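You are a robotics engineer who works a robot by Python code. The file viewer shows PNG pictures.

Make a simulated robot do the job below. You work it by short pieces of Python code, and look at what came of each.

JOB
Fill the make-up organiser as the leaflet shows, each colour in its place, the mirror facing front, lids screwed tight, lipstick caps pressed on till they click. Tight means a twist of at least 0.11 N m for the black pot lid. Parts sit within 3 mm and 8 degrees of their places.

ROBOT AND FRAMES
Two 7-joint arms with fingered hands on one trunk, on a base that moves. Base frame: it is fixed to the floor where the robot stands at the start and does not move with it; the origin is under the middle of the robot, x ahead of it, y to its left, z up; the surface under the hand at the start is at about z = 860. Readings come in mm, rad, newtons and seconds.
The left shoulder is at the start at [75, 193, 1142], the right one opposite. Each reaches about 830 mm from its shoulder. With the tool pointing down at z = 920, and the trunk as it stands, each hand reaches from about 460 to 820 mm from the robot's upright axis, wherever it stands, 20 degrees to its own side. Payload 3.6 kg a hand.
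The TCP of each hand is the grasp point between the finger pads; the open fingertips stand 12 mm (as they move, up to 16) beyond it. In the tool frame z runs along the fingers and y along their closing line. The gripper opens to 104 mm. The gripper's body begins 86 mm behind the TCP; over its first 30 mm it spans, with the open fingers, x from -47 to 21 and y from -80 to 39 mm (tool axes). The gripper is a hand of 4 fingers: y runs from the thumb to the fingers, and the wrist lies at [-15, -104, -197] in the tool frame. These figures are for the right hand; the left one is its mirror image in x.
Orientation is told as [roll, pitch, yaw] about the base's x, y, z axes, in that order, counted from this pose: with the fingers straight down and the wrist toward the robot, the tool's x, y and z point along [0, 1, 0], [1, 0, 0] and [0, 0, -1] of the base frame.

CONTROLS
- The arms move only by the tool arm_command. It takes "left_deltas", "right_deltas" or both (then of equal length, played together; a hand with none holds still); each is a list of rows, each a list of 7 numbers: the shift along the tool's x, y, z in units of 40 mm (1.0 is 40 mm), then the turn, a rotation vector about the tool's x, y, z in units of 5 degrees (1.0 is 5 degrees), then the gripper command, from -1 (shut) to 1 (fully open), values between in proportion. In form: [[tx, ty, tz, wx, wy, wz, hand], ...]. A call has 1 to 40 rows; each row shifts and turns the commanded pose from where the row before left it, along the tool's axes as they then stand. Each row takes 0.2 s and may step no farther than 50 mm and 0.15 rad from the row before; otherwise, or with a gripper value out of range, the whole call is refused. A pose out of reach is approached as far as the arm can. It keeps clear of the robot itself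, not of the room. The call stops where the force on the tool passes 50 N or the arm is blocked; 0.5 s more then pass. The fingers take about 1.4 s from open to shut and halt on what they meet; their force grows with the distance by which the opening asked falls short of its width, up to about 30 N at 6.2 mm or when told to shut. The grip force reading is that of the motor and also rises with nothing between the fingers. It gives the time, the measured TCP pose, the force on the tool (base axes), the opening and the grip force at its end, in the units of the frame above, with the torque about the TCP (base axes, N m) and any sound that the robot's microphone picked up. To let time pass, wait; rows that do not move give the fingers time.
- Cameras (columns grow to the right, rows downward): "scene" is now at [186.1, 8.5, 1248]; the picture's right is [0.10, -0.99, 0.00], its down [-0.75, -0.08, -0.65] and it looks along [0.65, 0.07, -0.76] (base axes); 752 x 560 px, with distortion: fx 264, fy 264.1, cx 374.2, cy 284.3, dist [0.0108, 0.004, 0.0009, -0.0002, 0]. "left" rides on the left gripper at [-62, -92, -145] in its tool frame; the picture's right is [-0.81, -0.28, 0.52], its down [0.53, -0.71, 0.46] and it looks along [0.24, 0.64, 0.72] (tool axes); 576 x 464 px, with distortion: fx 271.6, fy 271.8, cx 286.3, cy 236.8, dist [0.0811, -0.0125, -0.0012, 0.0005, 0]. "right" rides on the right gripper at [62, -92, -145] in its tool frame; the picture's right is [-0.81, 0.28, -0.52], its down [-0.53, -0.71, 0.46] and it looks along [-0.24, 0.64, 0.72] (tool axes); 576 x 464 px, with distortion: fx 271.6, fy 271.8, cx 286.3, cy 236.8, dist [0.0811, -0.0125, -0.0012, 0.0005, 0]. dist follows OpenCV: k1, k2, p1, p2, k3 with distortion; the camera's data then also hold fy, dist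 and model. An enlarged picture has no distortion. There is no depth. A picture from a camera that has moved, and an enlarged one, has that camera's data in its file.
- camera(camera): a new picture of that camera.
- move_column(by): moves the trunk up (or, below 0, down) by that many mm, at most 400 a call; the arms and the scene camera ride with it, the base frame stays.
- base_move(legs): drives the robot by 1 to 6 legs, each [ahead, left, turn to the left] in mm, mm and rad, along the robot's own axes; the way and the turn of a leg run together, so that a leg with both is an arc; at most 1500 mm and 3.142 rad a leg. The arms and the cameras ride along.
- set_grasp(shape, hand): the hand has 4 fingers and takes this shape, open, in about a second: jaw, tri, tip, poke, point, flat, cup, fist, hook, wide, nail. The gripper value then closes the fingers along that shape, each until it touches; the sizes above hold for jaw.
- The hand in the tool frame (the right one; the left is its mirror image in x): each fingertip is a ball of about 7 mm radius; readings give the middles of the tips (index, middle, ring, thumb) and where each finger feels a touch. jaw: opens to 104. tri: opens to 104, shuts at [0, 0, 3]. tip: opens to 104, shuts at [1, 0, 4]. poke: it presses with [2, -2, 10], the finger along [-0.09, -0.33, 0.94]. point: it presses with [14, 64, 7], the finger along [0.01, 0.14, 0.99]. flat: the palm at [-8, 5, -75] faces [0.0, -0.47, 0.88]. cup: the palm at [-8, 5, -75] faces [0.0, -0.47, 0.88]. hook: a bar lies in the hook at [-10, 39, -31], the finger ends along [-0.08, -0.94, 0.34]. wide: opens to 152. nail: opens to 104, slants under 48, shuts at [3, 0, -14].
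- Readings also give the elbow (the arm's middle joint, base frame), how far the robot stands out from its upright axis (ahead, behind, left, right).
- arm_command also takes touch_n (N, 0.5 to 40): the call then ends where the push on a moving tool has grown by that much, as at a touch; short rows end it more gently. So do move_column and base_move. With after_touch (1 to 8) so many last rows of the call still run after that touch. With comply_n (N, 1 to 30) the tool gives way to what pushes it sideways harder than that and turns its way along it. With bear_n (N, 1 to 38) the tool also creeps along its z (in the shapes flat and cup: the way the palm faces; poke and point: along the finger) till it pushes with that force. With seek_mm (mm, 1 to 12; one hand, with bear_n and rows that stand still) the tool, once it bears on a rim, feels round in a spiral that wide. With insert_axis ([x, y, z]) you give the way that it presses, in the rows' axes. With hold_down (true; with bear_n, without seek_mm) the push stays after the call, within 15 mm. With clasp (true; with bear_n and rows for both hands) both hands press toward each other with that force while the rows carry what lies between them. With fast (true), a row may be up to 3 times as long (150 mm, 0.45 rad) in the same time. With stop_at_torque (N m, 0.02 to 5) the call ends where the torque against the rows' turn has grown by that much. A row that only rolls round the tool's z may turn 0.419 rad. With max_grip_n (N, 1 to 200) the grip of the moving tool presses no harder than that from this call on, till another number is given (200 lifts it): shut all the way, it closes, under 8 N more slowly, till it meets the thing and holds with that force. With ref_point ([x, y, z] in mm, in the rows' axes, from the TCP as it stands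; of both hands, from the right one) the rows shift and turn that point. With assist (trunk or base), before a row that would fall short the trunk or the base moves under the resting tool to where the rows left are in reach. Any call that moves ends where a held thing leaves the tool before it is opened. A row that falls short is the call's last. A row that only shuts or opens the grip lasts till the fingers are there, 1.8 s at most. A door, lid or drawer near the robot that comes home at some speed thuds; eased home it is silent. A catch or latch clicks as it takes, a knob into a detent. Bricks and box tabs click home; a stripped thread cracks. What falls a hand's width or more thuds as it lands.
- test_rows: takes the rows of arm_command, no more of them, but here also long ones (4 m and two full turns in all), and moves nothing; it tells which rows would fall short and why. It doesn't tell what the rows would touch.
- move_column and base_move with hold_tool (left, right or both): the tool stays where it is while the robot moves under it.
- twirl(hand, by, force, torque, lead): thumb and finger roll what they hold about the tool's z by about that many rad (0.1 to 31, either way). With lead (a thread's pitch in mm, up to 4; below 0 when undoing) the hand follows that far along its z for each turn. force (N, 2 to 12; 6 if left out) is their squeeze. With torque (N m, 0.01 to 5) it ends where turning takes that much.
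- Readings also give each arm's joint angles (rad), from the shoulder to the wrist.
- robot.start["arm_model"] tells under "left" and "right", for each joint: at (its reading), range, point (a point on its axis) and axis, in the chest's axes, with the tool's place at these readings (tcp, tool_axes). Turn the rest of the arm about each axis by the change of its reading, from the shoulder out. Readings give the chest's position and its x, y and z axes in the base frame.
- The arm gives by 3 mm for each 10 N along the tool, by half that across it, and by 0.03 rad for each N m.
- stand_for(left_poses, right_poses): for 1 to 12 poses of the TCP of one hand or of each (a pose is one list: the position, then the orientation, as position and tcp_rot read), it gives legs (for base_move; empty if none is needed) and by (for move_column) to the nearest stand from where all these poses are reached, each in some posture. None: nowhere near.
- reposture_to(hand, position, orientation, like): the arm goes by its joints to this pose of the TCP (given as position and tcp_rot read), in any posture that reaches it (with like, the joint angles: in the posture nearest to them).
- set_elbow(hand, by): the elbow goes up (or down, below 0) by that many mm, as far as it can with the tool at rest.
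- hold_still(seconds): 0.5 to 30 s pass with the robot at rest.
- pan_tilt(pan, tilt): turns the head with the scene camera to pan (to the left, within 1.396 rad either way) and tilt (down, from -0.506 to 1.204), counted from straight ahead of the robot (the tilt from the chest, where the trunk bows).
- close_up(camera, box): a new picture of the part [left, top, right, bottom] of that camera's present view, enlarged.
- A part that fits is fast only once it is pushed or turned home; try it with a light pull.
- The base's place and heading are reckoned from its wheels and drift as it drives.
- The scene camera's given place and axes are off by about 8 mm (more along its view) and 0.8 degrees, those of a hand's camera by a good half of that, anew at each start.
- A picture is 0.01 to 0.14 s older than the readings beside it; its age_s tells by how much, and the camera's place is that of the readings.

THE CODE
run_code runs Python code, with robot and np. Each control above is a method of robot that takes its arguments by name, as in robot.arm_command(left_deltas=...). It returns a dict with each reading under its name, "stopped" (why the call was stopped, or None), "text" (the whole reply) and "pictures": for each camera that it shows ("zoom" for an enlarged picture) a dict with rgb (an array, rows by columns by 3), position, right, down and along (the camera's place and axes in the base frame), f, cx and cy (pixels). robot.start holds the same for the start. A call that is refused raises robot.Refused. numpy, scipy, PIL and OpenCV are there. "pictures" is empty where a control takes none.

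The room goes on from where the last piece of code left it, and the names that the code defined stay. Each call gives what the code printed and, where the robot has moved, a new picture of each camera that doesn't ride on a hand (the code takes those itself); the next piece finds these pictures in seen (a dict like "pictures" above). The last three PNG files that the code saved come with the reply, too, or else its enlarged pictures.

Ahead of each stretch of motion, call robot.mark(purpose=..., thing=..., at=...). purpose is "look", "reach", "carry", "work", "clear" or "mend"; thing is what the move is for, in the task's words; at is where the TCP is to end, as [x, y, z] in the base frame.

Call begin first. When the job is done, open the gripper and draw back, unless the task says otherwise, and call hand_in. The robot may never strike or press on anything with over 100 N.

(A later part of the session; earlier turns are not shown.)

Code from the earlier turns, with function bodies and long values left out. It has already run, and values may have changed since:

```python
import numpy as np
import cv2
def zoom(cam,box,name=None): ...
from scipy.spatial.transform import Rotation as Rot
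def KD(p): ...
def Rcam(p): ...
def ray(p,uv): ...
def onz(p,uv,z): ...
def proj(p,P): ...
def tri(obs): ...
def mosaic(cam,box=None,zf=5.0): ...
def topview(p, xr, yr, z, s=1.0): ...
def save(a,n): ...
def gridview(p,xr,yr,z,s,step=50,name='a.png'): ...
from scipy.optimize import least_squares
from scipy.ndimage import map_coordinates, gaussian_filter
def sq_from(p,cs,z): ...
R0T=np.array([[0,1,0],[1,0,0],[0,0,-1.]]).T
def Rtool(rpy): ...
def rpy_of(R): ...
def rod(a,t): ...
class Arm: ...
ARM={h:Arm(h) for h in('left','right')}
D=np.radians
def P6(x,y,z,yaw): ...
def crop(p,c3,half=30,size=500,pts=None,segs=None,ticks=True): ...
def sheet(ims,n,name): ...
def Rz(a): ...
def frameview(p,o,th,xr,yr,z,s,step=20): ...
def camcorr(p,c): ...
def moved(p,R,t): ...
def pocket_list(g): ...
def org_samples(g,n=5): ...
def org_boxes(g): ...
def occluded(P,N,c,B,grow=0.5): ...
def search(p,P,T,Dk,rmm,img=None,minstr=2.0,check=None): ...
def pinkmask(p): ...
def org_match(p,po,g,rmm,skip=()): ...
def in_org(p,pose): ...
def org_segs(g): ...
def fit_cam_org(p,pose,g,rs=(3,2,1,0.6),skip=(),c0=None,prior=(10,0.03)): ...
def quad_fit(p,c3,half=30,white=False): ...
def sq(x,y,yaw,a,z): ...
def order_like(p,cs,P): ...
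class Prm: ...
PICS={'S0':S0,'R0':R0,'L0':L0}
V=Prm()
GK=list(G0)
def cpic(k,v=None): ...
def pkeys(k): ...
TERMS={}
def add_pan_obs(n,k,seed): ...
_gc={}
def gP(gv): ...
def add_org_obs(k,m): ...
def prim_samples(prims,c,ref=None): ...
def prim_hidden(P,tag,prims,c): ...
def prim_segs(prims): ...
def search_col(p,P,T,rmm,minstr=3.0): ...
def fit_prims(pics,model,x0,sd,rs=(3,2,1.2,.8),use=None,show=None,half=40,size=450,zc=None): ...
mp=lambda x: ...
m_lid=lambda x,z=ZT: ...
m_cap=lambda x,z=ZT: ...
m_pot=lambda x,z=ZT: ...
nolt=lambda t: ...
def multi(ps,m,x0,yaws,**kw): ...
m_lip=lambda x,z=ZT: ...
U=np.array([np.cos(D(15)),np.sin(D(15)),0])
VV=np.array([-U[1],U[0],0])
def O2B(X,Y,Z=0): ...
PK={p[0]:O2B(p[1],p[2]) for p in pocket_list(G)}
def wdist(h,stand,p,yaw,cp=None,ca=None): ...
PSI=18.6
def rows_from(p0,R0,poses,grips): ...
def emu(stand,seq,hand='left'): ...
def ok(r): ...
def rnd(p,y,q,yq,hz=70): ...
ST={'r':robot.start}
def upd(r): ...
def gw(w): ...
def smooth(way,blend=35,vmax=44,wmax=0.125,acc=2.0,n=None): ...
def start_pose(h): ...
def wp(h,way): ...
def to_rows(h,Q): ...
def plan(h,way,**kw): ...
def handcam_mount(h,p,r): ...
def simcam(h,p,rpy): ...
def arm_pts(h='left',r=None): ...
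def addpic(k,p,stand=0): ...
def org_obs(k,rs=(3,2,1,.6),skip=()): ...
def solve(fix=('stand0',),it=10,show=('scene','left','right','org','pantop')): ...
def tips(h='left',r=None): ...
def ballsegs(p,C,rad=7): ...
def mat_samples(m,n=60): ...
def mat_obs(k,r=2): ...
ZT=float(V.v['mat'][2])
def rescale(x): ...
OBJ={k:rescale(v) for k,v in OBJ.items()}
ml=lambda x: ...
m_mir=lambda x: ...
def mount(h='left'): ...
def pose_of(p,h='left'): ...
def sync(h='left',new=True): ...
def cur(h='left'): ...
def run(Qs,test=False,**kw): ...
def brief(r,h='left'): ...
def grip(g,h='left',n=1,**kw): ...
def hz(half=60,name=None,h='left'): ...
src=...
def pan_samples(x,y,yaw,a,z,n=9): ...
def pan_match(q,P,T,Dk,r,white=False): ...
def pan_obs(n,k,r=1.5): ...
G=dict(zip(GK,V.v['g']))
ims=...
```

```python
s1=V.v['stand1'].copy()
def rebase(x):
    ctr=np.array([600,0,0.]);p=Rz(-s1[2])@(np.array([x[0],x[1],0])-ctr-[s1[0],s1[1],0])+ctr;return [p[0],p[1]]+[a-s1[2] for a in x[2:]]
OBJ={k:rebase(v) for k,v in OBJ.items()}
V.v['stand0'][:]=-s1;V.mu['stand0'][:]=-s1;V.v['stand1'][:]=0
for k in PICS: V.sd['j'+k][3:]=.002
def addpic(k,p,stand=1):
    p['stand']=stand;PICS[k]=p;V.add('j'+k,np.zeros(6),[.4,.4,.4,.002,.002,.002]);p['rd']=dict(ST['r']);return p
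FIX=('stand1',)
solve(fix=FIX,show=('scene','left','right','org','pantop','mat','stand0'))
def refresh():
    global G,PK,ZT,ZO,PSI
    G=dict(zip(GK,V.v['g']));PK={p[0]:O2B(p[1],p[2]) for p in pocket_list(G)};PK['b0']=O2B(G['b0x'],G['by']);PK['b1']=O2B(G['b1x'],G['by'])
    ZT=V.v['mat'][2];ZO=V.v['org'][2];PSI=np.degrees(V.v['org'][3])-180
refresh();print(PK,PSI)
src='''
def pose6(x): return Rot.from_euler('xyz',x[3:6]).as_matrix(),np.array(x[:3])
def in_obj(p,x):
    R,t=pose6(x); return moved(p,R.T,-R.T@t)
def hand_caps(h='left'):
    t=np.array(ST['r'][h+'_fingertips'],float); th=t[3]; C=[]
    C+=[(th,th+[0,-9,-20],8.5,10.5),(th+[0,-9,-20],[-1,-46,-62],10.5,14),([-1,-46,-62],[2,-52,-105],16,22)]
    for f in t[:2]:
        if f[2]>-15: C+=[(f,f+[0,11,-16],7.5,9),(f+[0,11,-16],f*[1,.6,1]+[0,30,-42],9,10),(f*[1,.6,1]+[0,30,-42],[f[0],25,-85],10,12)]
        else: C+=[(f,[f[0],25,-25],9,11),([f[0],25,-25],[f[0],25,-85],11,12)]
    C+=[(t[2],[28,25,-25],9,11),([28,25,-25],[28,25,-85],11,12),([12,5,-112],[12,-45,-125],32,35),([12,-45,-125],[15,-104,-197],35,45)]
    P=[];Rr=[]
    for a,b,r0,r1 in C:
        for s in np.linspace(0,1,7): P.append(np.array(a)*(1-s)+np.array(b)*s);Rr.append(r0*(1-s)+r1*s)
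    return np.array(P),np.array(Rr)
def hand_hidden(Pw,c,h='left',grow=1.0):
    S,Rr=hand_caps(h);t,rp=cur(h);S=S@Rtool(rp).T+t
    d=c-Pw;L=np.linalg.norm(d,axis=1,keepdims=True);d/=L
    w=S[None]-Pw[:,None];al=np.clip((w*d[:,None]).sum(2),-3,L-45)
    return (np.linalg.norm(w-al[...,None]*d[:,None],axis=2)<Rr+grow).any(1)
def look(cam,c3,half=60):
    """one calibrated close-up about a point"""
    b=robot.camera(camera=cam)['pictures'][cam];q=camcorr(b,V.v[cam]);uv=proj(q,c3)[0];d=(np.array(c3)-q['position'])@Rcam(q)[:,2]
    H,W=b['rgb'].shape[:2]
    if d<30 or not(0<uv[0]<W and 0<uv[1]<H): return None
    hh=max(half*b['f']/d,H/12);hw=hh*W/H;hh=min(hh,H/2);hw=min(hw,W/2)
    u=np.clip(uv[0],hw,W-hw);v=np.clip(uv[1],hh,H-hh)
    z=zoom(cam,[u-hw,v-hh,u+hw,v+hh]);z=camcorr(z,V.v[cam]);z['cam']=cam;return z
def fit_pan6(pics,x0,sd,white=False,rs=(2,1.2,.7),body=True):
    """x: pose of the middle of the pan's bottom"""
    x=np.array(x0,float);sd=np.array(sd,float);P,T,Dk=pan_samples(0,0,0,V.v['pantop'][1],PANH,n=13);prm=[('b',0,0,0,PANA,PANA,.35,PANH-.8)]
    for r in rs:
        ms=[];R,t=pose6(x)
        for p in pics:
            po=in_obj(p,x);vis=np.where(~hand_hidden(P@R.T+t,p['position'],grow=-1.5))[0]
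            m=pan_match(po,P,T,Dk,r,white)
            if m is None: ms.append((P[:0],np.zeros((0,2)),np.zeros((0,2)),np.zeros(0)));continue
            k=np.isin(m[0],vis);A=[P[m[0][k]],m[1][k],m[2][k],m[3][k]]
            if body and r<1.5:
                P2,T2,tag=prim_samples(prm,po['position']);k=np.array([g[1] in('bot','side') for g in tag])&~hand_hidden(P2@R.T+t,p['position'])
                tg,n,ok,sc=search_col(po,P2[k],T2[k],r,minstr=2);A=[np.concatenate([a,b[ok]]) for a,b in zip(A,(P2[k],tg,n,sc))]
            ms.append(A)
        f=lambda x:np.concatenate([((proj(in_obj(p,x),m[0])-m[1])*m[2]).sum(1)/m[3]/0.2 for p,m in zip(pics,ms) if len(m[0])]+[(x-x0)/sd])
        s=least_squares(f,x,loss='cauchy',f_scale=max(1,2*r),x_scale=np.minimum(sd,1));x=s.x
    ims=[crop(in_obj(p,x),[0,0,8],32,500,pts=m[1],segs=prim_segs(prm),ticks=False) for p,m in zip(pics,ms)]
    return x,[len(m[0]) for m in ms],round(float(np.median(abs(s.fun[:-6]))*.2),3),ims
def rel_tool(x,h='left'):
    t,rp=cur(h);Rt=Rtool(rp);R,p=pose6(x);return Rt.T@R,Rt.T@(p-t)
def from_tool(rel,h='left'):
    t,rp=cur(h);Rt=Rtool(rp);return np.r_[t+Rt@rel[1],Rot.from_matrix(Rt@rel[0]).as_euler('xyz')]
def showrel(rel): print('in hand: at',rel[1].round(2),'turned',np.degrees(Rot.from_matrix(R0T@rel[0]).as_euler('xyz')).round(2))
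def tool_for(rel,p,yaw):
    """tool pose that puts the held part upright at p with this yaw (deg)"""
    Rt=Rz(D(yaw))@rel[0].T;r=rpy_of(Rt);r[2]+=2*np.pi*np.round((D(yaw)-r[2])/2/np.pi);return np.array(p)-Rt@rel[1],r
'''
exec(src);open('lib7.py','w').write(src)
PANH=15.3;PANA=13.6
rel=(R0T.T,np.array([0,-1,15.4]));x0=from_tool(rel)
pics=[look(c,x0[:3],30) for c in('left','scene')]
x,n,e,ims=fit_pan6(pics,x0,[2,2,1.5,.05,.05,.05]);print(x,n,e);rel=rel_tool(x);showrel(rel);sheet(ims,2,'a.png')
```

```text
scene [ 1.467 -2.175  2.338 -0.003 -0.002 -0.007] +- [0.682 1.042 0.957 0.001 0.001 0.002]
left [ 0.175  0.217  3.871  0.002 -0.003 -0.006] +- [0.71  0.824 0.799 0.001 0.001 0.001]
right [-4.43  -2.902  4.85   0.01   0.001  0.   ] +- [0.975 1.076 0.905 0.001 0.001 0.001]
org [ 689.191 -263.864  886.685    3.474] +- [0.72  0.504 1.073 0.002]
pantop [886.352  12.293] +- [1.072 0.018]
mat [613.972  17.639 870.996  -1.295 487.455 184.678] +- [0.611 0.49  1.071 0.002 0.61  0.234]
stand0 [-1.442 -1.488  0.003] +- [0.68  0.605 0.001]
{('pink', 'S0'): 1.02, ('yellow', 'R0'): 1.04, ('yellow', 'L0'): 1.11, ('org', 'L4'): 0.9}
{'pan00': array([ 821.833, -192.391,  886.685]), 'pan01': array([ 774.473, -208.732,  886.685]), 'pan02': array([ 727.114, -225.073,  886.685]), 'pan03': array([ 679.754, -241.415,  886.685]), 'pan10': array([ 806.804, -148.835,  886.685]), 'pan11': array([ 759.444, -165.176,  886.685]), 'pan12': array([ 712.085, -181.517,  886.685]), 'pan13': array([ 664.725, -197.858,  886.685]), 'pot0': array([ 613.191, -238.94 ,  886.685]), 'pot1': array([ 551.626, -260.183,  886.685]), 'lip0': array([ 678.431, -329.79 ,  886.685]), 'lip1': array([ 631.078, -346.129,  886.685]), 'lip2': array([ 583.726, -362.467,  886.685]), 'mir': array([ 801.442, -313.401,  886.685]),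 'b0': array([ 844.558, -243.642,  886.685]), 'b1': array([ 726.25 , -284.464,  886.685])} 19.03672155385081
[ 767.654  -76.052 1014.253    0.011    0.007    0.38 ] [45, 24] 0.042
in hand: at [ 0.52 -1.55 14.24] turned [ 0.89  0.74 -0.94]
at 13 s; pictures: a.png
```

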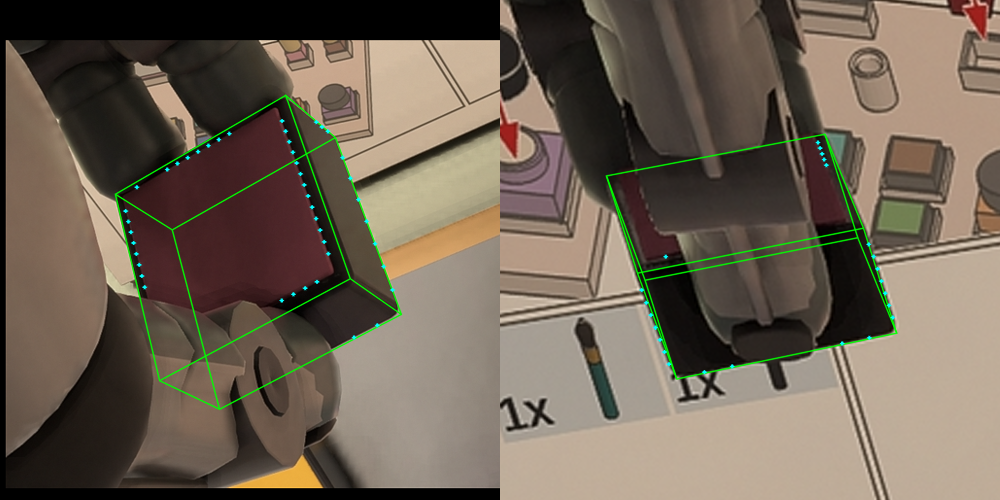

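```python
src='''
PANS=['pink','yellow','teal','brown','purple','white','blue','green']
PLACED={};HELD=[None]
def obj_prims(n):
    if n in PLACED: x,z=PLACED[n][:3],PLACED[n][3]
    else: x,z=(V.v[n] if n in PANS else OBJ[n]),ZT
    if n in PANS: return [('b',x[0],x[1],x[2],13.8,13.8,z,z+15.3)]
    if n[:3]=='pot': return [('b',x[0],x[1],x[2],18.3,18.3,z,z+22),('c',x[0],x[1],14,z+22,z+30)]
    if n[:3]=='lid': return [('c',x[0],x[1],18,z,z+13.6)]
    if n[:3]=='cap': return [('c',x[0],x[1],11,z,z+41)]
    if n[:3]=='lip': return [('b',x[0],x[1],x[2],10.2,10.2,z,z+32),('c',x[0],x[1],8,z+32,z+50),('c',x[0],x[1],6,z+50,z+68)]
    if n=='mirror': return [('b',x[0],x[1],x[2],3.8,50.7,z,z+84)]
    if n[:5]=='brush': return [('c',x[0],x[1],6,z,z+90),('c',x[0],x[1],13 if n=='brushK' else 9,z+90,z+118)]
def world_prims(skip=()):
    W=[(n,p) for n in PANS+list(OBJ) if n not in skip for p in obj_prims(n)]
    o=V.v['org'];th=o[3]
    for (nm,x,y,ax,ay,bx,by,h) in pocket_list(G):
        if nm not in skip: W.append((nm,('b',*PK[nm][:2],th,ax,ay,ZO,ZO+h)))
    for nm in('b0','b1'):
        if nm not in skip: W.append((nm,('c',*PK[nm][:2],10.2,ZO,ZO+26)))
    c=O2B(-7,-1);W.append(('plate',('b',c[0],c[1],th,175,103,ZT,ZO)))
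    m=V.v['mat'];W.append(('mat',('b',m[0],m[1],m[3],540,230,ZT-100,ZT)))
    if 'holders' not in skip:
        for n in('brushK','brushT'): W.append(('holder',('c',*OBJ[n][:2],12,ZT,ZT+24)))
        W.append(('holder',('b',*OBJ['mirror'][:3],10,57,ZT,ZT+13)))
    return W
def sdist(P,pr):
    if pr[0]=='b':
        L=(P-[pr[1],pr[2],0])@Rz(pr[3]);d=np.c_[abs(L[:,0])-pr[4],abs(L[:,1])-pr[5],np.maximum(pr[6]-P[:,2],P[:,2]-pr[7])]
    else: d=np.c_[np.hypot(P[:,0]-pr[1],P[:,1]-pr[2])-pr[3],np.maximum(pr[4]-P[:,2],P[:,2]-pr[5])]
    return np.linalg.norm(np.maximum(d,0),axis=1)+np.minimum(d.max(1),0)
def hand_model(w,shape='tri'):
    a=w/2+7;th=np.array([0,-a,3.]);C=[(th,th+[0,-9,-20],7.5,10.5),(th+[0,-9,-20],[-1,-46-a*.15,-62],10.5,14),([-1,-46-a*.15,-62],[2,-56,-105],16,24)]
    for x in(-9,9):
        f=np.array([x,a,3.5]);k=np.array([x,a*.55+30,-42]);C+=[(f,f+[0,10,-16],7,9),(f+[0,10,-16],k,9,10),(k,[x,27,-85],10,12)]
    C+=[([25,-6,-56],[30,25,-25],9,12),([30,25,-25],[32,27,-85],12,13),([12,5,-120],[12,-45,-122],35,35),([12,-45,-125],[15,-104,-197],35,45),([-62,-92,-150],[-20,-80,-150],18,12),([-40,-104,-197],[70,-104,-197],35,35)]
    P=[];Rr=[]
    for a,b,r0,r1 in C:
        for s in np.linspace(0,1,6): P.append(np.array(a)*(1-s)+np.array(b)*s);Rr.append(r0*(1-s)+r1*s)
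    return np.array(P),np.array(Rr)
def clear(Q,skip=(),held=None,wheld=None,h='left',top=5):
    """least distances along a path; held=(radius, z from, z to) in the tool frame"""
    Q=np.vstack([start_pose(h),Q]);Qd=np.vstack([Q[i]*(1-s)+Q[i+1]*s for i in range(len(Q)-1) for s in(.25,.5,.75,1)])
    r=ST['r'];ca=np.array(r['chest axes']).T;cp=np.array(r['chest position']);q=np.array(r[h+'_joint angles']);W=world_prims(skip);out={}
    for i,x in enumerate(Qd):
        w=(x[6]+1)*52; w=max(w,wheld or 0)
        P,Rr=hand_model(w);Rt=Rtool(x[3:6])
        if held is not None:
            hp=held if isinstance(held,np.ndarray) else np.array([[held[0]*np.cos(a),held[0]*np.sin(a),z] for a in np.arange(8)*np.pi/4 for z in held[1:]])
            P=np.vstack([P,hp]);Rr=np.r_[Rr,np.zeros(len(hp))]
        P=P@Rt.T+x[:3];nh=len(P)
        q,okk=ARM[h].ik(ca.T@(x[:3]-cp),ca.T@Rt,q,it=15);Ps=ARM[h].fk(q)[2]@ca.T+cp
        s=np.linspace(0,.85,8)[:,None];P=np.vstack([P,Ps[3]*(1-s)+Ps[5]*s]);Rr=np.r_[Rr,np.full(8,62)]
        for nm,pr in W+[('leaflet',None)]:
            if pr is None:
                u=P@U;v=P@VV;d=np.maximum.reduce([((808+(P[:,2]-860)*.62)-u)*.85,v+150,-590-v,P[:,2]-1150])-Rr
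            else: d=sdist(P,pr)-Rr
            k=np.argmin(d)
            if nm not in out or d[k]<out[nm][0]: out[nm]=(round(float(d[k]),1),i//4+1,'arm' if k>=nh else 'hand')
    return sorted(out.items(),key=lambda a:a[1][0])[:top]
def W6(p,r,g=None): return (*p,np.degrees(r[2]),g,tuple(r[:2]))
'''
exec(src);open('lib8.py','w').write(src)
p,r6=tool_for(rel,PK['pan00']+[0,0,13],PSI)
Q=plan('left',[W6(p+[0,0,45],r6),W6(p,r6)],blend=40,vmax=36)
print(Q[:,:3].round().tolist(),np.degrees(r6));print(run({'left':Q},test=True),clear(Q,skip=['pink'],held=(19,15),wheld=27))
robot.mark(purpose='carry',thing='pink eyeshadow pan',at=[*map(float,p)])
r=run({'left':Q})
def orgalign(p,rs=(2,1.2,.7),skip=()):
    """correct a close-up's pose so that the pockets in it fit"""
    c,n,e,m=fit_cam_org(p,V.v['org'],G,rs=rs,skip=skip,prior=(1.0,0.003));q=camcorr(p,c);return q,c,n,e,m
tg=PK['pan00']+[0,0,10]
pics=[look('left',tg,75),look('scene',tg,70),look('right',tg,70)]
al=[orgalign(p) for p in pics]
for a in al: print(a[1]*[1,1,1,1e3,1e3,1e3],a[2:4])
sheet([crop(in_org(a[0],V.v['org']),[G['px']+10,G['py'],5],70,600,pts=a[4][1],segs=org_segs(G),ticks=False) for a in al],3,'a.png')
x,n,e,ims=fit_pan6([a[0] for a in al],from_tool(rel),[1,1,1,.02,.02,.02]);print(x,n,e);showrel(rel_tool(x));print('over the pocket',x[:3]-PK['pan00'],np.degrees(x[3:])-[0,0,PSI]);sheet(ims,3,'b.png')
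```

```text
[[772.0, -82.0, 1025.0], [781.0, -100.0, 1014.0], [792.0, -125.0, 999.0], [803.0, -149.0, 985.0], [814.0, -173.0, 969.0], [821.0, -188.0, 944.0], [823.0, -192.0, 922.0], [823.0, -192.0, 914.0]] [-0.9   -0.722 19.99 ]
ok [('pan00', (5.0, 8, 'hand')), ('pan10', (11.5, 8, 'hand')), ('plate', (11.9, 8, 'hand')), ('pan01', (14.5, 8, 'hand')), ('b0', (26.3, 8, 'hand'))]
t 14.6 stop: None | left F [0.2, -0.2, -0.2] T [0.0, 0.01, -0.02] w 22.1 gf 9.9 tips [[-7.8, 17.5, 3.7], [8.9, 18.0, 3.3], [24.6, -4.6, -65.8], [0.9, -20.6, 2.4]]
    {'left_touch': [[-8.0, 12.0, 4.0], [9.4, 12.6, 3.3], None, [0.9, -15.4, 3.6]]}
    true [ 821.5 -193.1  914.2] [-0.79 -0.98 20.07] off the aim by [-1.7 -0.9  0.3] [ 0.11 -0.26  0.08] rows 8 elbow [550.2, 15.8, 1050.1] q [1.73, 0.442, -1.094, 1.44, 0.543, -1.649, 1.286]
[-0.555 -1.186  1.025  0.728 -0.633  0.512] (65, np.float64(0.06129468608152754))
[ 0.233 -0.765  0.546 -0.256 -0.767 -0.231] (169, np.float64(0.02888596244848865))
[ 11.255  -2.465  -9.348 -10.426 -12.249  -1.756] (142, np.float64(0.11194238575819628))
[ 822.014 -191.285  899.681    0.06    -0.       0.316] [41, 12, 29] 0.152
in hand: at [ 1.74  0.85 14.55] turned [ 4.19  1.   -1.95]
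over the pocket [ 0.181  1.106 12.996] [ 3.432 -0.006 -0.936]
at 15 s; pictures: scene, a.png, b.png
```

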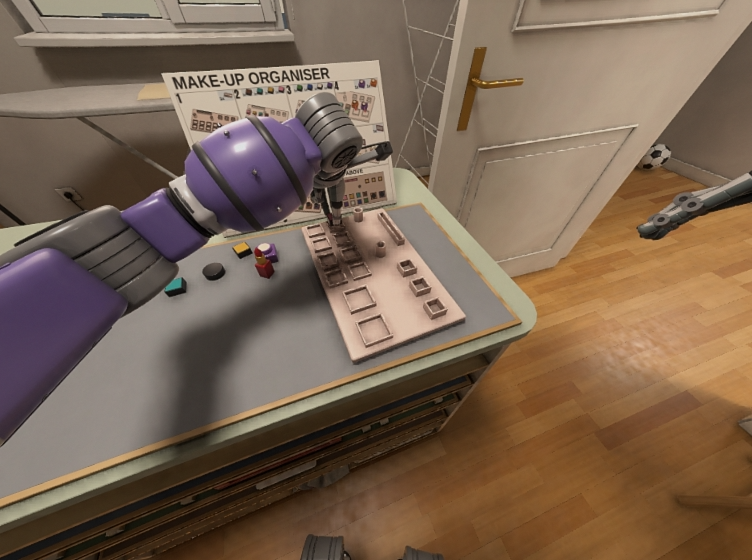

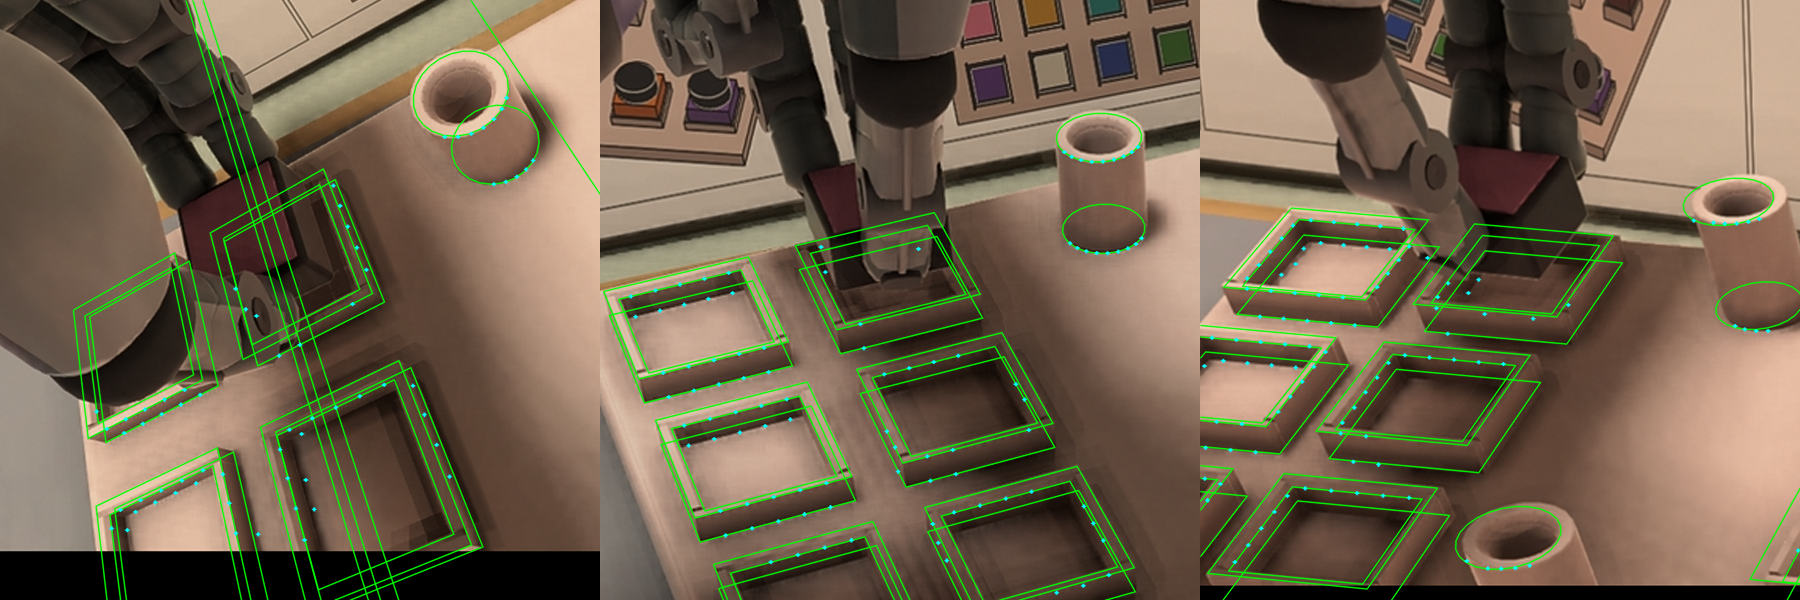

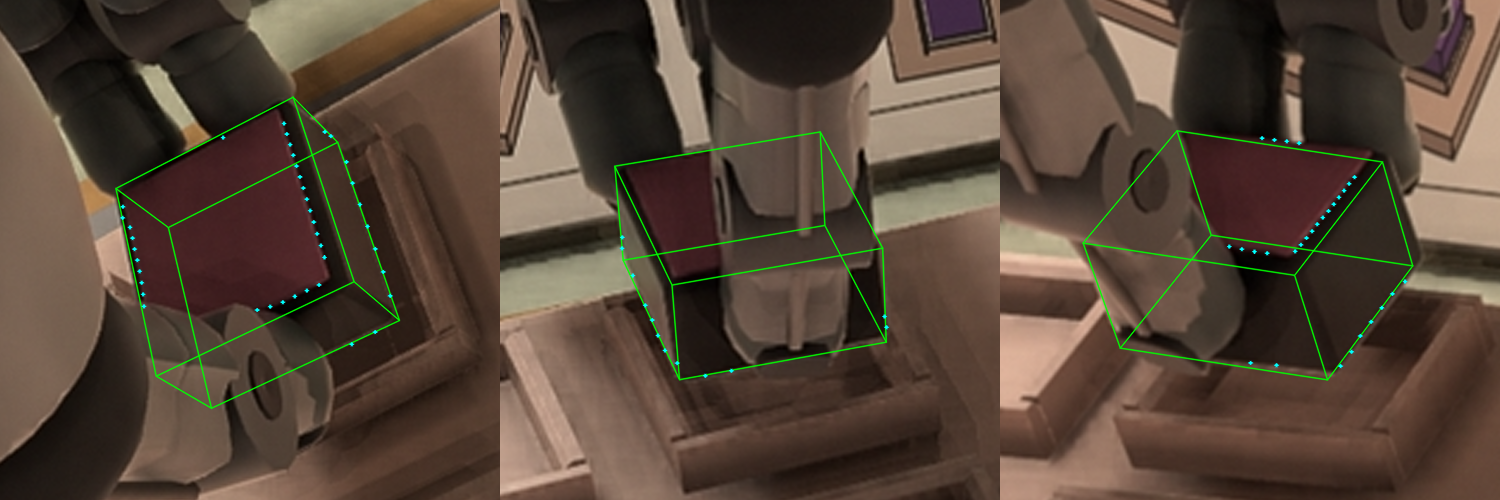

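```python
src='''
def gn(f,x,mu,sd,fs=2.0,it=6):
    x=np.array(x,float);sd=np.array(sd,float)
    for k in range(it):
        r=f(x)
        if len(r)==0: return x,r
        J=np.array([(f(x+np.eye(len(x))[i]*min(sd[i],1)*1e-3)-r)/(min(sd[i],1)*1e-3) for i in range(len(x))]).T
        w=1/(1+(r/fs)**2)
        x=x-np.linalg.solve(J.T@(J*w[:,None])+np.diag(1/sd**2),J.T@(r*w)+(x-mu)/sd**2)
    return x,f(x)
_os={}
def org_geo():
    key=V.v['g'].tobytes()
    if key not in _os: _os.clear();_os[key]=(org_samples(G,7),org_boxes(G))
    return _os[key]
def placed_hidden(Pw,c,skip=()):
    hid=np.zeros(len(Pw),bool);d=c-Pw;d/=np.linalg.norm(d,axis=1,keepdims=True)
    prs=[pr for n in PLACED if n not in skip for pr in obj_prims(n)]
    if not prs: return hid
    Q=(Pw[:,None]+d[:,None]*np.r_[1.5:20:1.5,20:140:4][None,:,None]).reshape(-1,3)
    for pr in prs: hid|=(sdist(Q,pr)<0.3).reshape(len(Pw),-1).any(1)
    return hid
def org_vis(p,extra=None):
    (P,T,N,Dk,own),B=org_geo();po=in_org(p,V.v['org']);c=po['position'];v=c-P;v/=np.linalg.norm(v,axis=1,keepdims=True)
    vis=((v*N).sum(1)>np.where(np.char.startswith(own,'b'),0.3,0.2))&~occluded(P,N,c,B)
    Pw=P@Rz(V.v['org'][3]).T+V.v['org'][:3];vis&=~hand_hidden(Pw,p['position'],grow=2)&~placed_hidden(Pw,p['position'])
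    t,rp=cur();d=p['position']-Pw;d/=np.linalg.norm(d,axis=1,keepdims=True);ct=t+Rtool(rp)@[0,0,8]
    vis&=np.linalg.norm(np.cross(ct-Pw,d),axis=1)>22
    return np.where(vis)[0]
def orgalign(p,rs=(1.3,.9,.6),multi=True,sd=(.5,.5,.5,.002,.002,.002)):
    (P,T,N,Dk,own),B=org_geo();idx=org_vis(p);po=in_org(p,V.v['org'])
    lg=np.log(p['rgb'].astype(np.float32).mean(2)+12)*100
    dist=np.linalg.norm(P[idx].mean(0)-po['position']) if len(idx) else 300
    c=np.zeros(6)
    if multi and len(idx):
        g=cv2.GaussianBlur(lg,(0,0),max(1,0.25*p['f']/dist));gx=cv2.Sobel(g,cv2.CV_32F,1,0)/8;gy=cv2.Sobel(g,cv2.CV_32F,0,1)/8
        u=proj(po,P[idx]);t=proj(po,P[idx]+T[idx]*.5)-u;t/=np.linalg.norm(t,axis=1,keepdims=True);n=np.c_[t[:,1],-t[:,0]];n*=np.sign(((proj(po,P[idx]+Dk[idx]*.5)-u)*n).sum(1))[:,None]
        best=(-1e9,);rg=np.arange(-1,1.01,.1)*max(2.0,dist*.007)*p['f']/dist
        for a in rg:
            for b in rg:
                w=(u+[a,b]).T[::-1];s=-(map_coordinates(gx,w,order=1)*n[:,0]+map_coordinates(gy,w,order=1)*n[:,1]);s=np.tanh(s/3).sum()
                if s>best[0]: best=(s,a,b)
        c[3]=best[2]/p['f'];c[4]=-best[1]/p['f']
    for r in rs:
        tgt,n,ok,sc=search(camcorr(po,c),P[idx],T[idx],Dk[idx],r,img=lg,minstr=1.5)
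        i2,tgt,n,sc=idx[ok],tgt[ok],n[ok],sc[ok]
        c,e=gn(lambda c:((proj(camcorr(po,c),P[i2])-tgt)*n).sum(1)/sc/0.25,c,np.zeros(6),sd,fs=max(.8,1.5*r))
    return camcorr(p,c),c,len(i2),round(float(np.median(abs(e))*.25),3) if len(e) else -1,(i2,tgt,n,sc)
def views(tg,near=32,cams=('left','scene','right'),show=None):
    """close-ups of the three cameras about a point, each aligned on the pockets of a wider view"""
    out=[];ims=[]
    for cam in cams:
        wide=look(cam,tg,100) if cam=='left' else look(cam,O2B(-10,0,5)*.6+np.array(tg)*.4,125)
        if wide is None: continue
        q,c,n,e,m=orgalign(wide);print('  ',cam,(c*[1,1,1,1e3,1e3,1e3]).round(1),n,e)
        z=look(cam,tg,near)
        if z is None: continue
        z=camcorr(z,c);z['wide']=q;z['m']=m;out.append(z)
        im=q['rgb'].copy()
        for u in m[1]: cv2.circle(im,(int(u[0]*16),int(u[1]*16)),20,(0,255,255),-1,cv2.LINE_AA,4)
        ims.append(cv2.resize(im,(600,460)))
    if show: sheet(ims,3,show)
    return out
def fit_pan6(pics,x0,sd,white=False,rs=(2,1.2,.7),body=True,mask=True):
    x=np.array(x0,float);sd=np.array(sd,float);P,T,Dk=pan_samples(0,0,0,V.v['pantop'][1],PANH,n=13);prm=[('b',0,0,0,PANA,PANA,.35,PANH-.8)]
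    for r in rs:
        ms=[];R,t=pose6(x)
        for p in pics:
            po=in_obj(p,x);vis=np.where(~hand_hidden(P@R.T+t,p['position'],grow=-2.5))[0]
            m=pan_match(po,P,T,Dk,r,white)
            if m is None: ms.append((P[:0],np.zeros((0,2)),np.zeros((0,2)),np.zeros(0)));continue
            k=np.isin(m[0],vis);A=[P[m[0][k]],m[1][k],m[2][k],m[3][k]]
            if body and r<1.5:
                P2,T2,tag=prim_samples(prm,po['position']);k=np.array([g[1] in('bot','side') for g in tag])&~hand_hidden(P2@R.T+t,p['position'])
                tg,n,ok,sc=search_col(po,P2[k],T2[k],r,minstr=2);A=[np.concatenate([a,b[ok]]) for a,b in zip(A,(P2[k],tg,n,sc))]
            ms.append(A)
        f=lambda x:np.concatenate([((proj(in_obj(p,x),m[0])-m[1])*m[2]).sum(1)/m[3]/0.3 for p,m in zip(pics,ms) if len(m[0])])
        x,e=gn(f,x,np.array(x0),sd,fs=max(1,2*r))
    ims=[crop(in_obj(p,x),[0,0,8],32,500,pts=m[1],segs=prim_segs(prm),ticks=False) for p,m in zip(pics,ms)]
    return x,[len(m[0]) for m in ms],round(float(np.median(abs(e))*.3),3),ims
def in_pocket(x,k):
    d=Rz(V.v['org'][3]).T@(x[:3]-PK[k]);yw=(np.degrees(x[5])-PSI+45)%90-45
    print('against',k,': X,Y,Z',d.round(2),'tilt',np.degrees(x[3:5]).round(2),'yaw',round(yw,2))
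'''
exec(src);open('lib9.py','w').write(src)
pics=views(PK['pan00']+[0,0,18],show='a.png')
x,n,e,ims=fit_pan6(pics,from_tool(rel),[1.5,1.5,1.5,.02,.02,.02]);print(x,n,e);showrel(rel_tool(x));in_pocket(x,'pan00');sheet(ims,3,'b.png')
```

```text
left [-1.3 -0.   1.6  2.4 -3.1 -0.7] 69 0.369
   scene [ 0.1 -0.5  0.3 -0.1 -0.4 -0.1] 449 0.023
   right [-0.7 -0.5  0.6  0.3 -5.1 -1.3] 408 0.128
[ 820.973 -190.767  900.432   -0.002   -0.004    0.304] [44, 15, 38] 0.073
in hand: at [ 2.57  0.07 13.77] turned [ 0.64  0.78 -2.64]
against pan00 : X,Y,Z [ 0.28 -1.82 13.75] tilt [-0.11 -0.23] yaw -1.62
at 15 s; pictures: a.png, b.png
```

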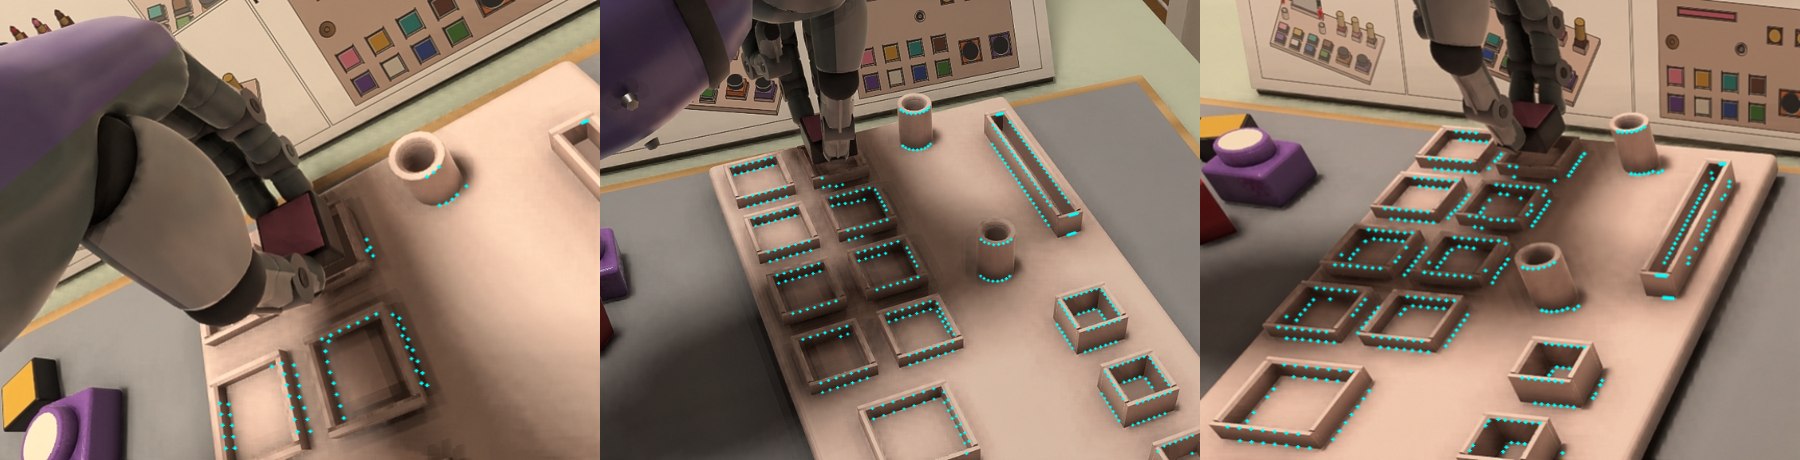

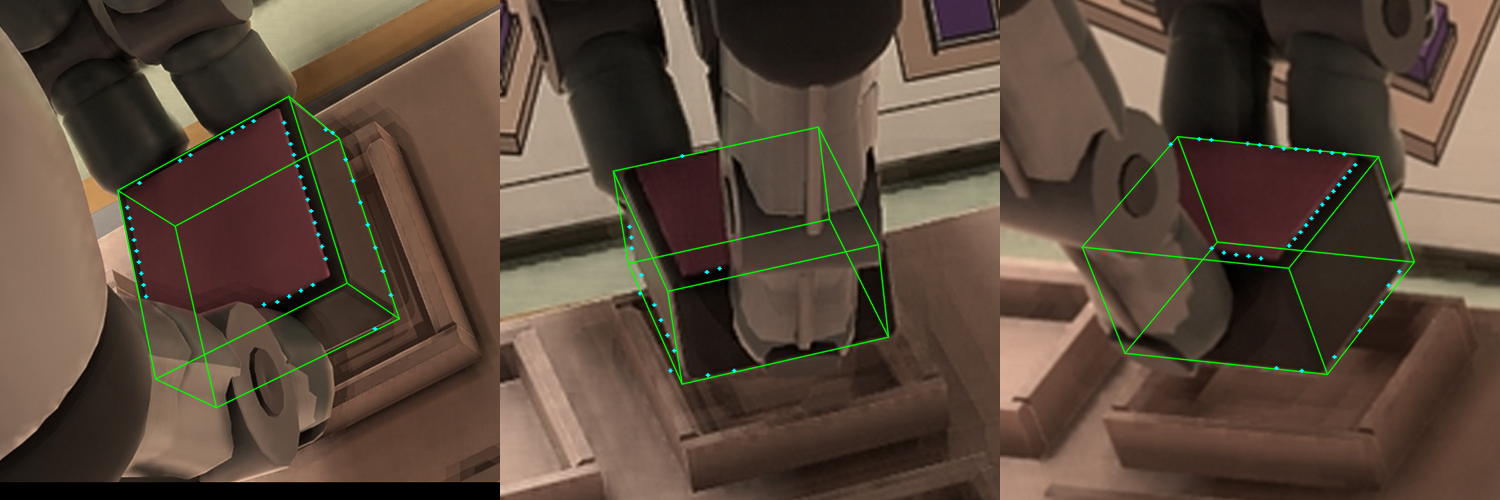

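```python
tg=PK['pan00']+[0,0,10]
wr=look('right',O2B(-10,0,5),150);wl=look('left',tg,100)
print(wr['position'],cpic('R2')['position'],Rot.from_matrix(Rcam(wr).T@Rcam(cpic('R2'))).as_rotvec()*1e3)
def overlay(p,segs,s=2.0):
    im=cv2.resize(p['rgb'],None,fx=s,fy=s,interpolation=cv2.INTER_CUBIC)
    for sg in segs:
        if ((sg-p['position'])@Rcam(p)[:,2]).min()<40: continue
        q=(proj(p,sg)+.5)*s-.5; cv2.polylines(im,[np.round(q*16).astype(np.int32)],False,(0,255,0),1,cv2.LINE_AA,4)
    return im
save(overlay(in_org(wr,V.v['org']),org_segs(G),2.5),'a.png');save(overlay(in_org(wl,V.v['org']),org_segs(G),2.5),'b.png')
```

```text
[ 459.941 -646.764 1202.326] [ 459.879 -646.695 1202.544] [-0.303 -2.374 -0.031]
at 15 s; pictures: a.png, b.png
```

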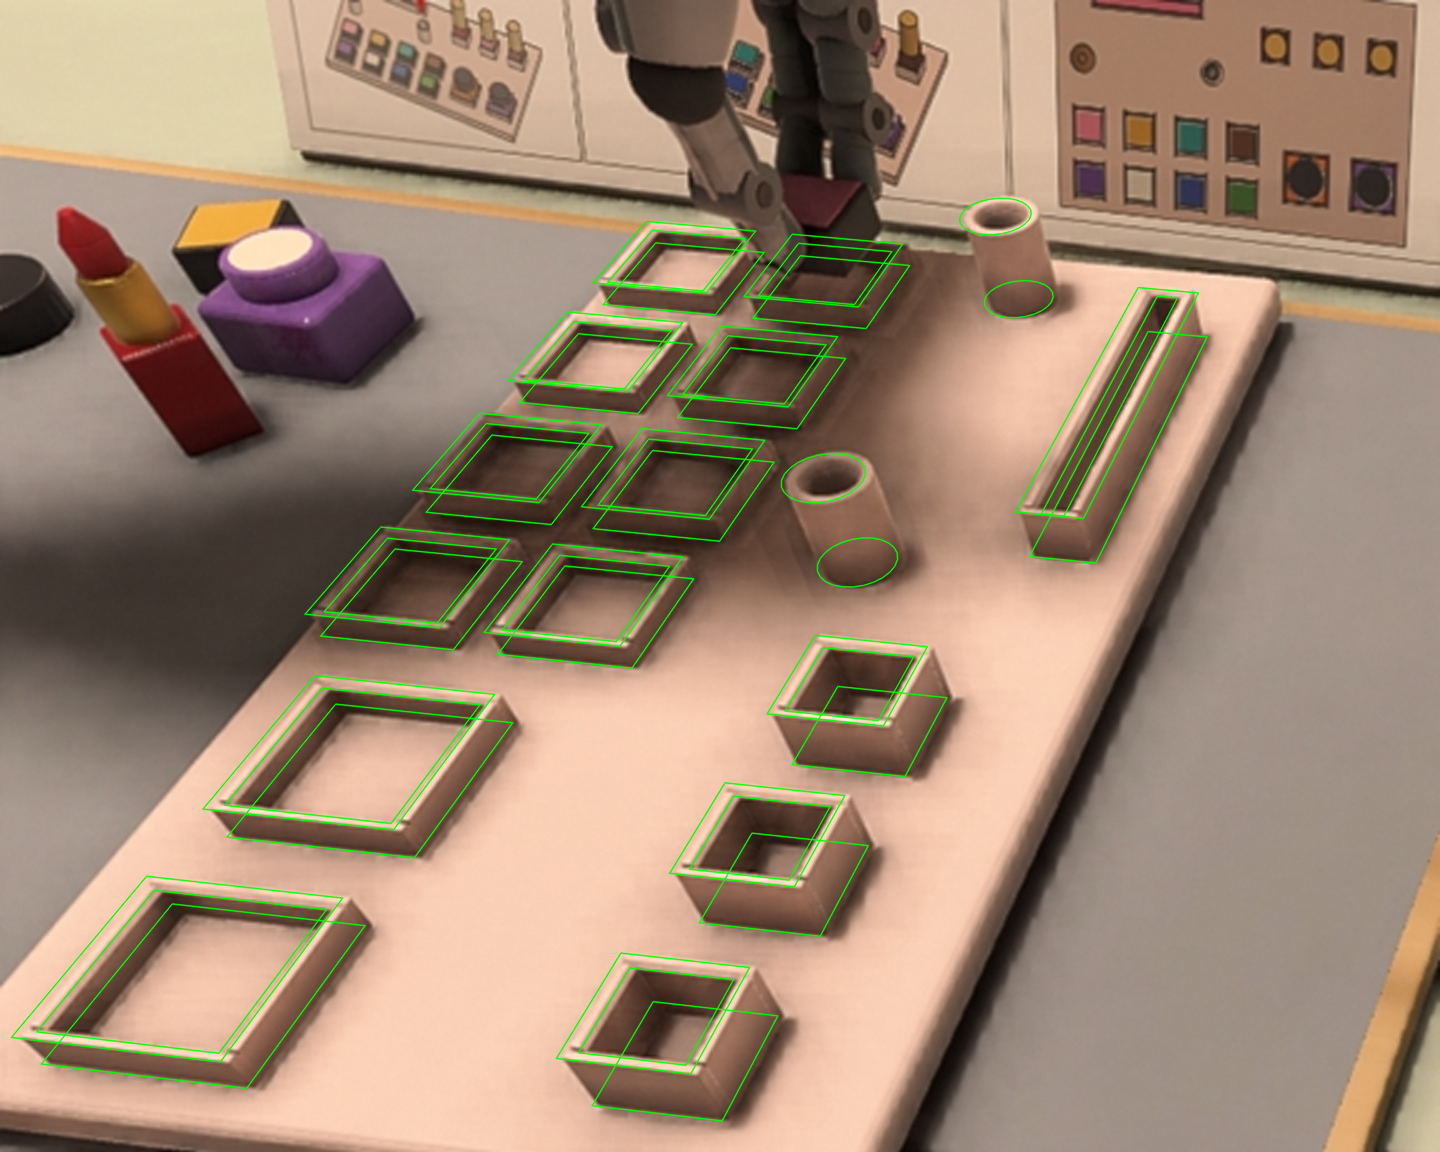

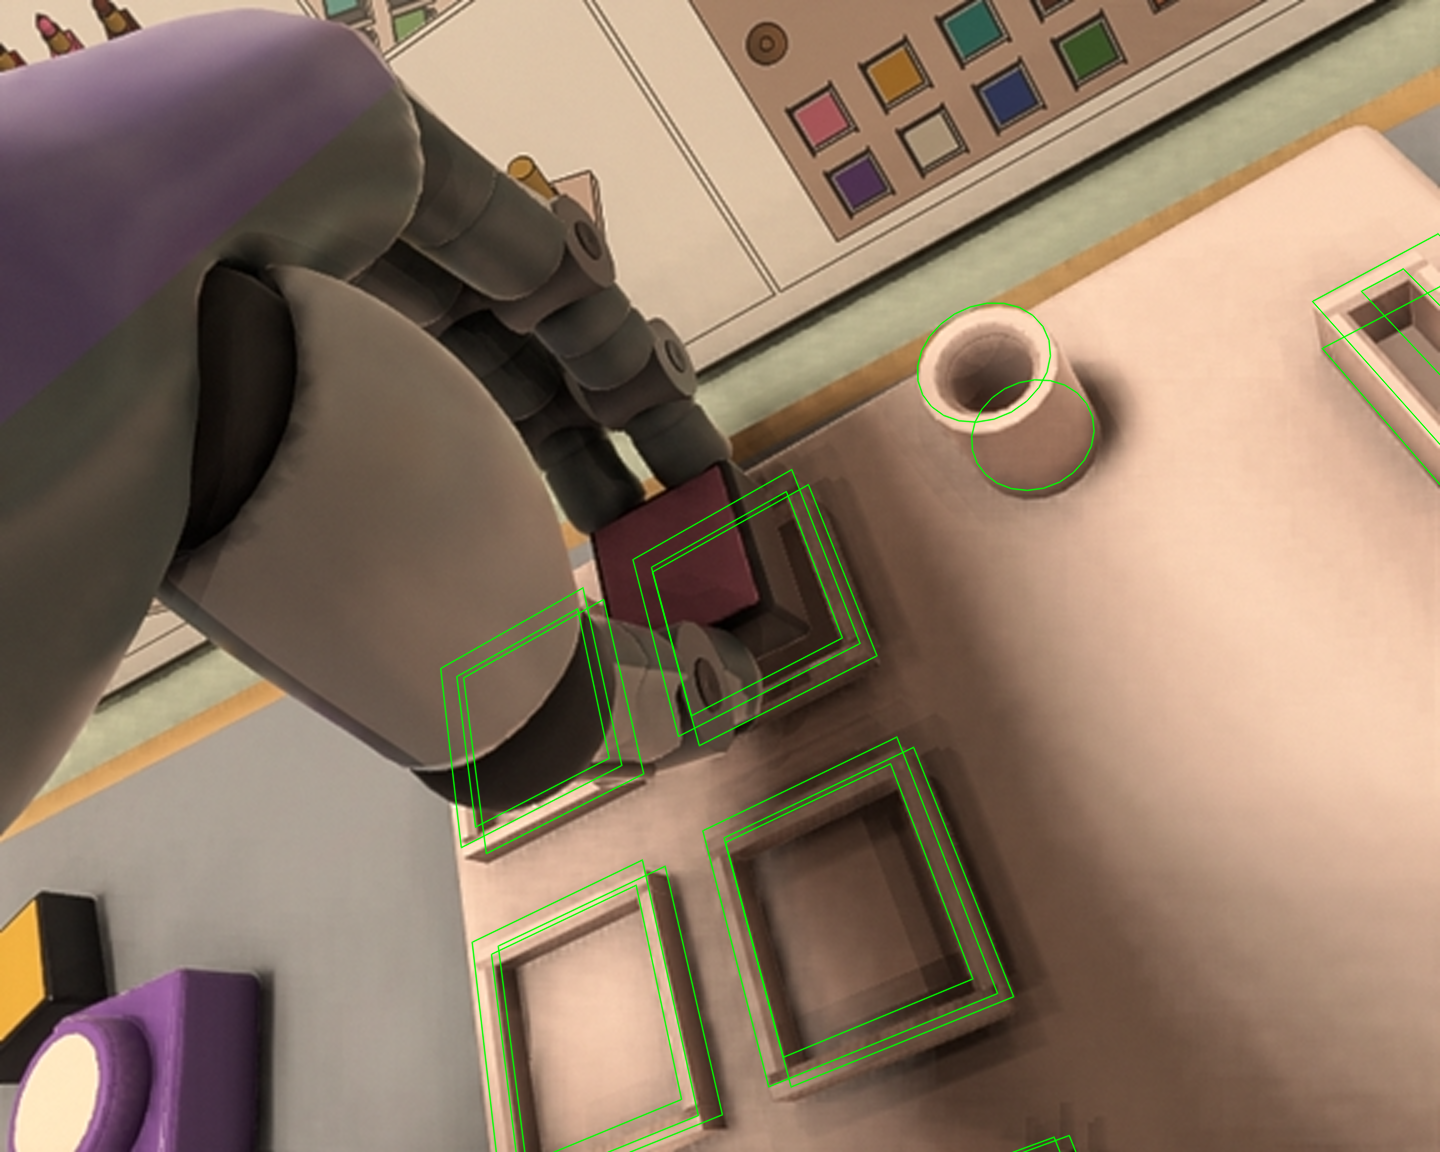

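```python
src='''
def org_ok(g=None):
    P,T,N,Dk,own=org_samples(g or G,7)
    cen={p[0]:np.array([p[1],p[2],0]) for p in pocket_list(G)};cen['b0']=np.array([G['b0x'],G['by'],0]);cen['b1']=np.array([G['b1x'],G['by'],0])
    outer=np.array([(P[i]-cen[o])@N[i]>0 for i,o in enumerate(own)])
    return ~(outer&(Dk[:,2]>0)&((N[:,1]>0.1)|(N[:,0]<-0.1)))
OKE=org_ok()
def org_vis(p,extra=None,hand=True):
    (P,T,N,Dk,own),B=org_geo();po=in_org(p,V.v['org']);c=po['position'];v=c-P;v/=np.linalg.norm(v,axis=1,keepdims=True)
    vis=OKE&((v*N).sum(1)>np.where(np.char.startswith(own,'b'),0.3,0.2))&~occluded(P,N,c,B)
    if hand:
        Pw=P@Rz(V.v['org'][3]).T+V.v['org'][:3];vis&=~hand_hidden(Pw,p['position'],grow=2)&~placed_hidden(Pw,p['position'])
        t,rp=cur();d=p['position']-Pw;d/=np.linalg.norm(d,axis=1,keepdims=True);ct=t+Rtool(rp)@[0,0,8]
        vis&=np.linalg.norm(np.cross(ct-Pw,d),axis=1)>22
    return np.where(vis)[0]
def gP(gv):
    key=gv.tobytes()
    if key not in _gc:
        if len(_gc)>200:_gc.clear()
        _gc[key]=org_samples(dict(zip(GK,gv)),7)[0]
    return _gc[key]
def org_obs(k,r=0.8,hand=False,q=None):
    q=q or cpic(k);(P,T,N,Dk,own),B=org_geo();idx=org_vis(q,hand=hand);p=PICS[k]
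    lg=np.log(p['rgb'].astype(np.float32).mean(2)+12)*100
    tgt,n,ok,sc=search(in_org(q,V.v['org']),P[idx],T[idx],Dk[idx],r,img=lg,minstr=2)
    m=pinkmask(p); ti=np.clip(np.round(tgt).astype(int),0,np.array(m.shape[::-1])-1); ok&=m[ti[:,1],ti[:,0]]>0
    add_org_obs(k,(idx[ok],tgt[ok],n[ok],sc[ok]));return int(ok.sum())
'''
exec(src);open('lib10.py','w').write(src);_gc.clear()
V.v['g'][GK.index('ma2')]=7.5;V.v['g'][GK.index('mb2')]=4.5;V.v['g'][GK.index('my')]=82.5;refresh()
L5=addpic('L5',mosaic('left',[190,180,576,464],3.0));S3=addpic('S3',mosaic('scene',[290,195,540,380],5.5));R3=addpic('R3',mosaic('right',[0,80,300,310],5.0))
V.v['jR3'][4]=-.003;V.v['jL5'][3]=.004
for r in(1.5,1.0,0.7):
    print({k:org_obs(k,r,hand=k in('L5','S3','R3')) for k in('S0','S1','S2','S3','R0','R1','R2','R3','L4','L5')},[mat_obs(k,1.5) for k in('S3','R3','L5')])
    V.solve(list(TERMS.values()),[k for k in V.v if k not in FIX],it=5);refresh()
solve(fix=FIX,it=2,show=('scene','left','right','org','pantop','mat','stand0'));refresh()
print({k:round(float(v),2) for k,v in G.items()})
for k in PICS: print(k,V.v['j'+k]*[1,1,1,1e3,1e3,1e3],[round(float(np.median(abs(r))),2) for kk,r in zip(TERMS,V.res) if kk==('org',k)])
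save(overlay(in_org(cpic('L5'),V.v['org']),org_segs(G),1.4),'a.png');save(overlay(in_org(cpic('R3'),V.v['org']),org_segs(G),1.2),'b.png')
```

```text
{'S0': 739, 'S1': 748, 'S2': 587, 'S3': 492, 'R0': 380, 'R1': 272, 'R2': 644, 'R3': 512, 'L4': 122, 'L5': 112} [125, 164, 1]
{'S0': 738, 'S1': 749, 'S2': 587, 'S3': 494, 'R0': 377, 'R1': 272, 'R2': 643, 'R3': 514, 'L4': 122, 'L5': 111} [124, 165, 1]
{'S0': 739, 'S1': 749, 'S2': 587, 'S3': 492, 'R0': 377, 'R1': 273, 'R2': 639, 'R3': 503, 'L4': 122, 'L5': 110} [124, 165, 1]
scene [ 1.513 -1.236  2.641 -0.003 -0.002 -0.006] +- [0.628 0.976 0.901 0.001 0.001 0.001]
left [ 0.462  0.191  4.461 -0.    -0.003 -0.005] +- [0.684 0.783 0.744 0.001 0.001 0.001]
right [-4.902 -2.073  5.061  0.01   0.     0.   ] +- [0.88  1.029 0.866 0.001 0.001 0.001]
org [ 687.66  -263.996  886.35     3.474] +- [0.629 0.445 1.029 0.001]
pantop [885.688  12.289] +- [1.028 0.017]
mat [612.735  17.446 870.398  -1.295 487.154 184.607] +- [0.55  0.454 1.029 0.001 0.56  0.214]
stand0 [-2.135 -1.742  0.004] +- [0.618 0.574 0.001]
{('pink', 'S0'): 1.26, ('yellow', 'R0'): 1.05, ('yellow', 'L0'): 1.07, ('green', 'R1'): 0.82}
{'px': -148.7, 'pdx': 50.03, 'py': -24.3, 'pdy': 46.03, 'pa': 17.34, 'pb': 14.47, 'ph': 6.76, 'ox': 63.36, 'odx': 65.04, 'oy': -48.27, 'oa': 22.43, 'ob': 19.39, 'oh': 8.87, 'lx': 31.37, 'ldx': 50.02, 'ly': 58.74, 'la': 13.92, 'lb': 10.9, 'lh': 15.84, 'mx': -89.93, 'my': 81.7, 'ma': 52.68, 'ma2': 7.39, 'mb': 51.1, 'mb2': 4.45, 'mh': 13.83, 'ch': 1.14, 'b0x': -153.61, 'b1x': -28.57, 'by': 31.49, 'br': 10.2, 'bh': 25.59}
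S0 [-0.133  0.083 -0.116  0.023  0.28   0.23 ] [0.09]
R0 [ 0.154 -0.473  0.631  0.941  2.134  1.704] [0.31]
L0 [ 0.102  0.332 -0.694  0.287  1.452  0.467] []
L1 [ 0.242  0.09   0.032 -0.625  0.672  1.22 ] []
S1 [-0.133 -0.003 -0.02  -0.124  0.352  0.303] [0.1]
R1 [ 0.074  0.446  0.251  0.973  1.498 -0.433] [0.25]
L2 [-0.167  0.225  0.067 -1.108 -0.621 -0.153] []
L3 [ 0.046 -0.21   0.452 -0.34  -0.983 -2.386] []
S2 [ 0.232 -0.027  0.15  -0.042 -0.381 -0.362] [0.11]
R2 [-0.124  0.013 -0.41  -0.154 -1.872 -0.548] [0.11]
L4 [ 0.215 -0.092  0.501  1.775 -0.285 -0.26 ] [0.13]
L5 [-0.426 -0.341 -0.3   -0.064 -0.732  0.253] [0.26]
S3 [ 0.049 -0.066 -0.003 -0.005 -0.343 -0.49 ] [0.11]
R3 [-0.229 -0.04  -0.407 -0.14  -1.749 -0.702] [0.11]
at 15 s; pictures: a.png, b.png
```

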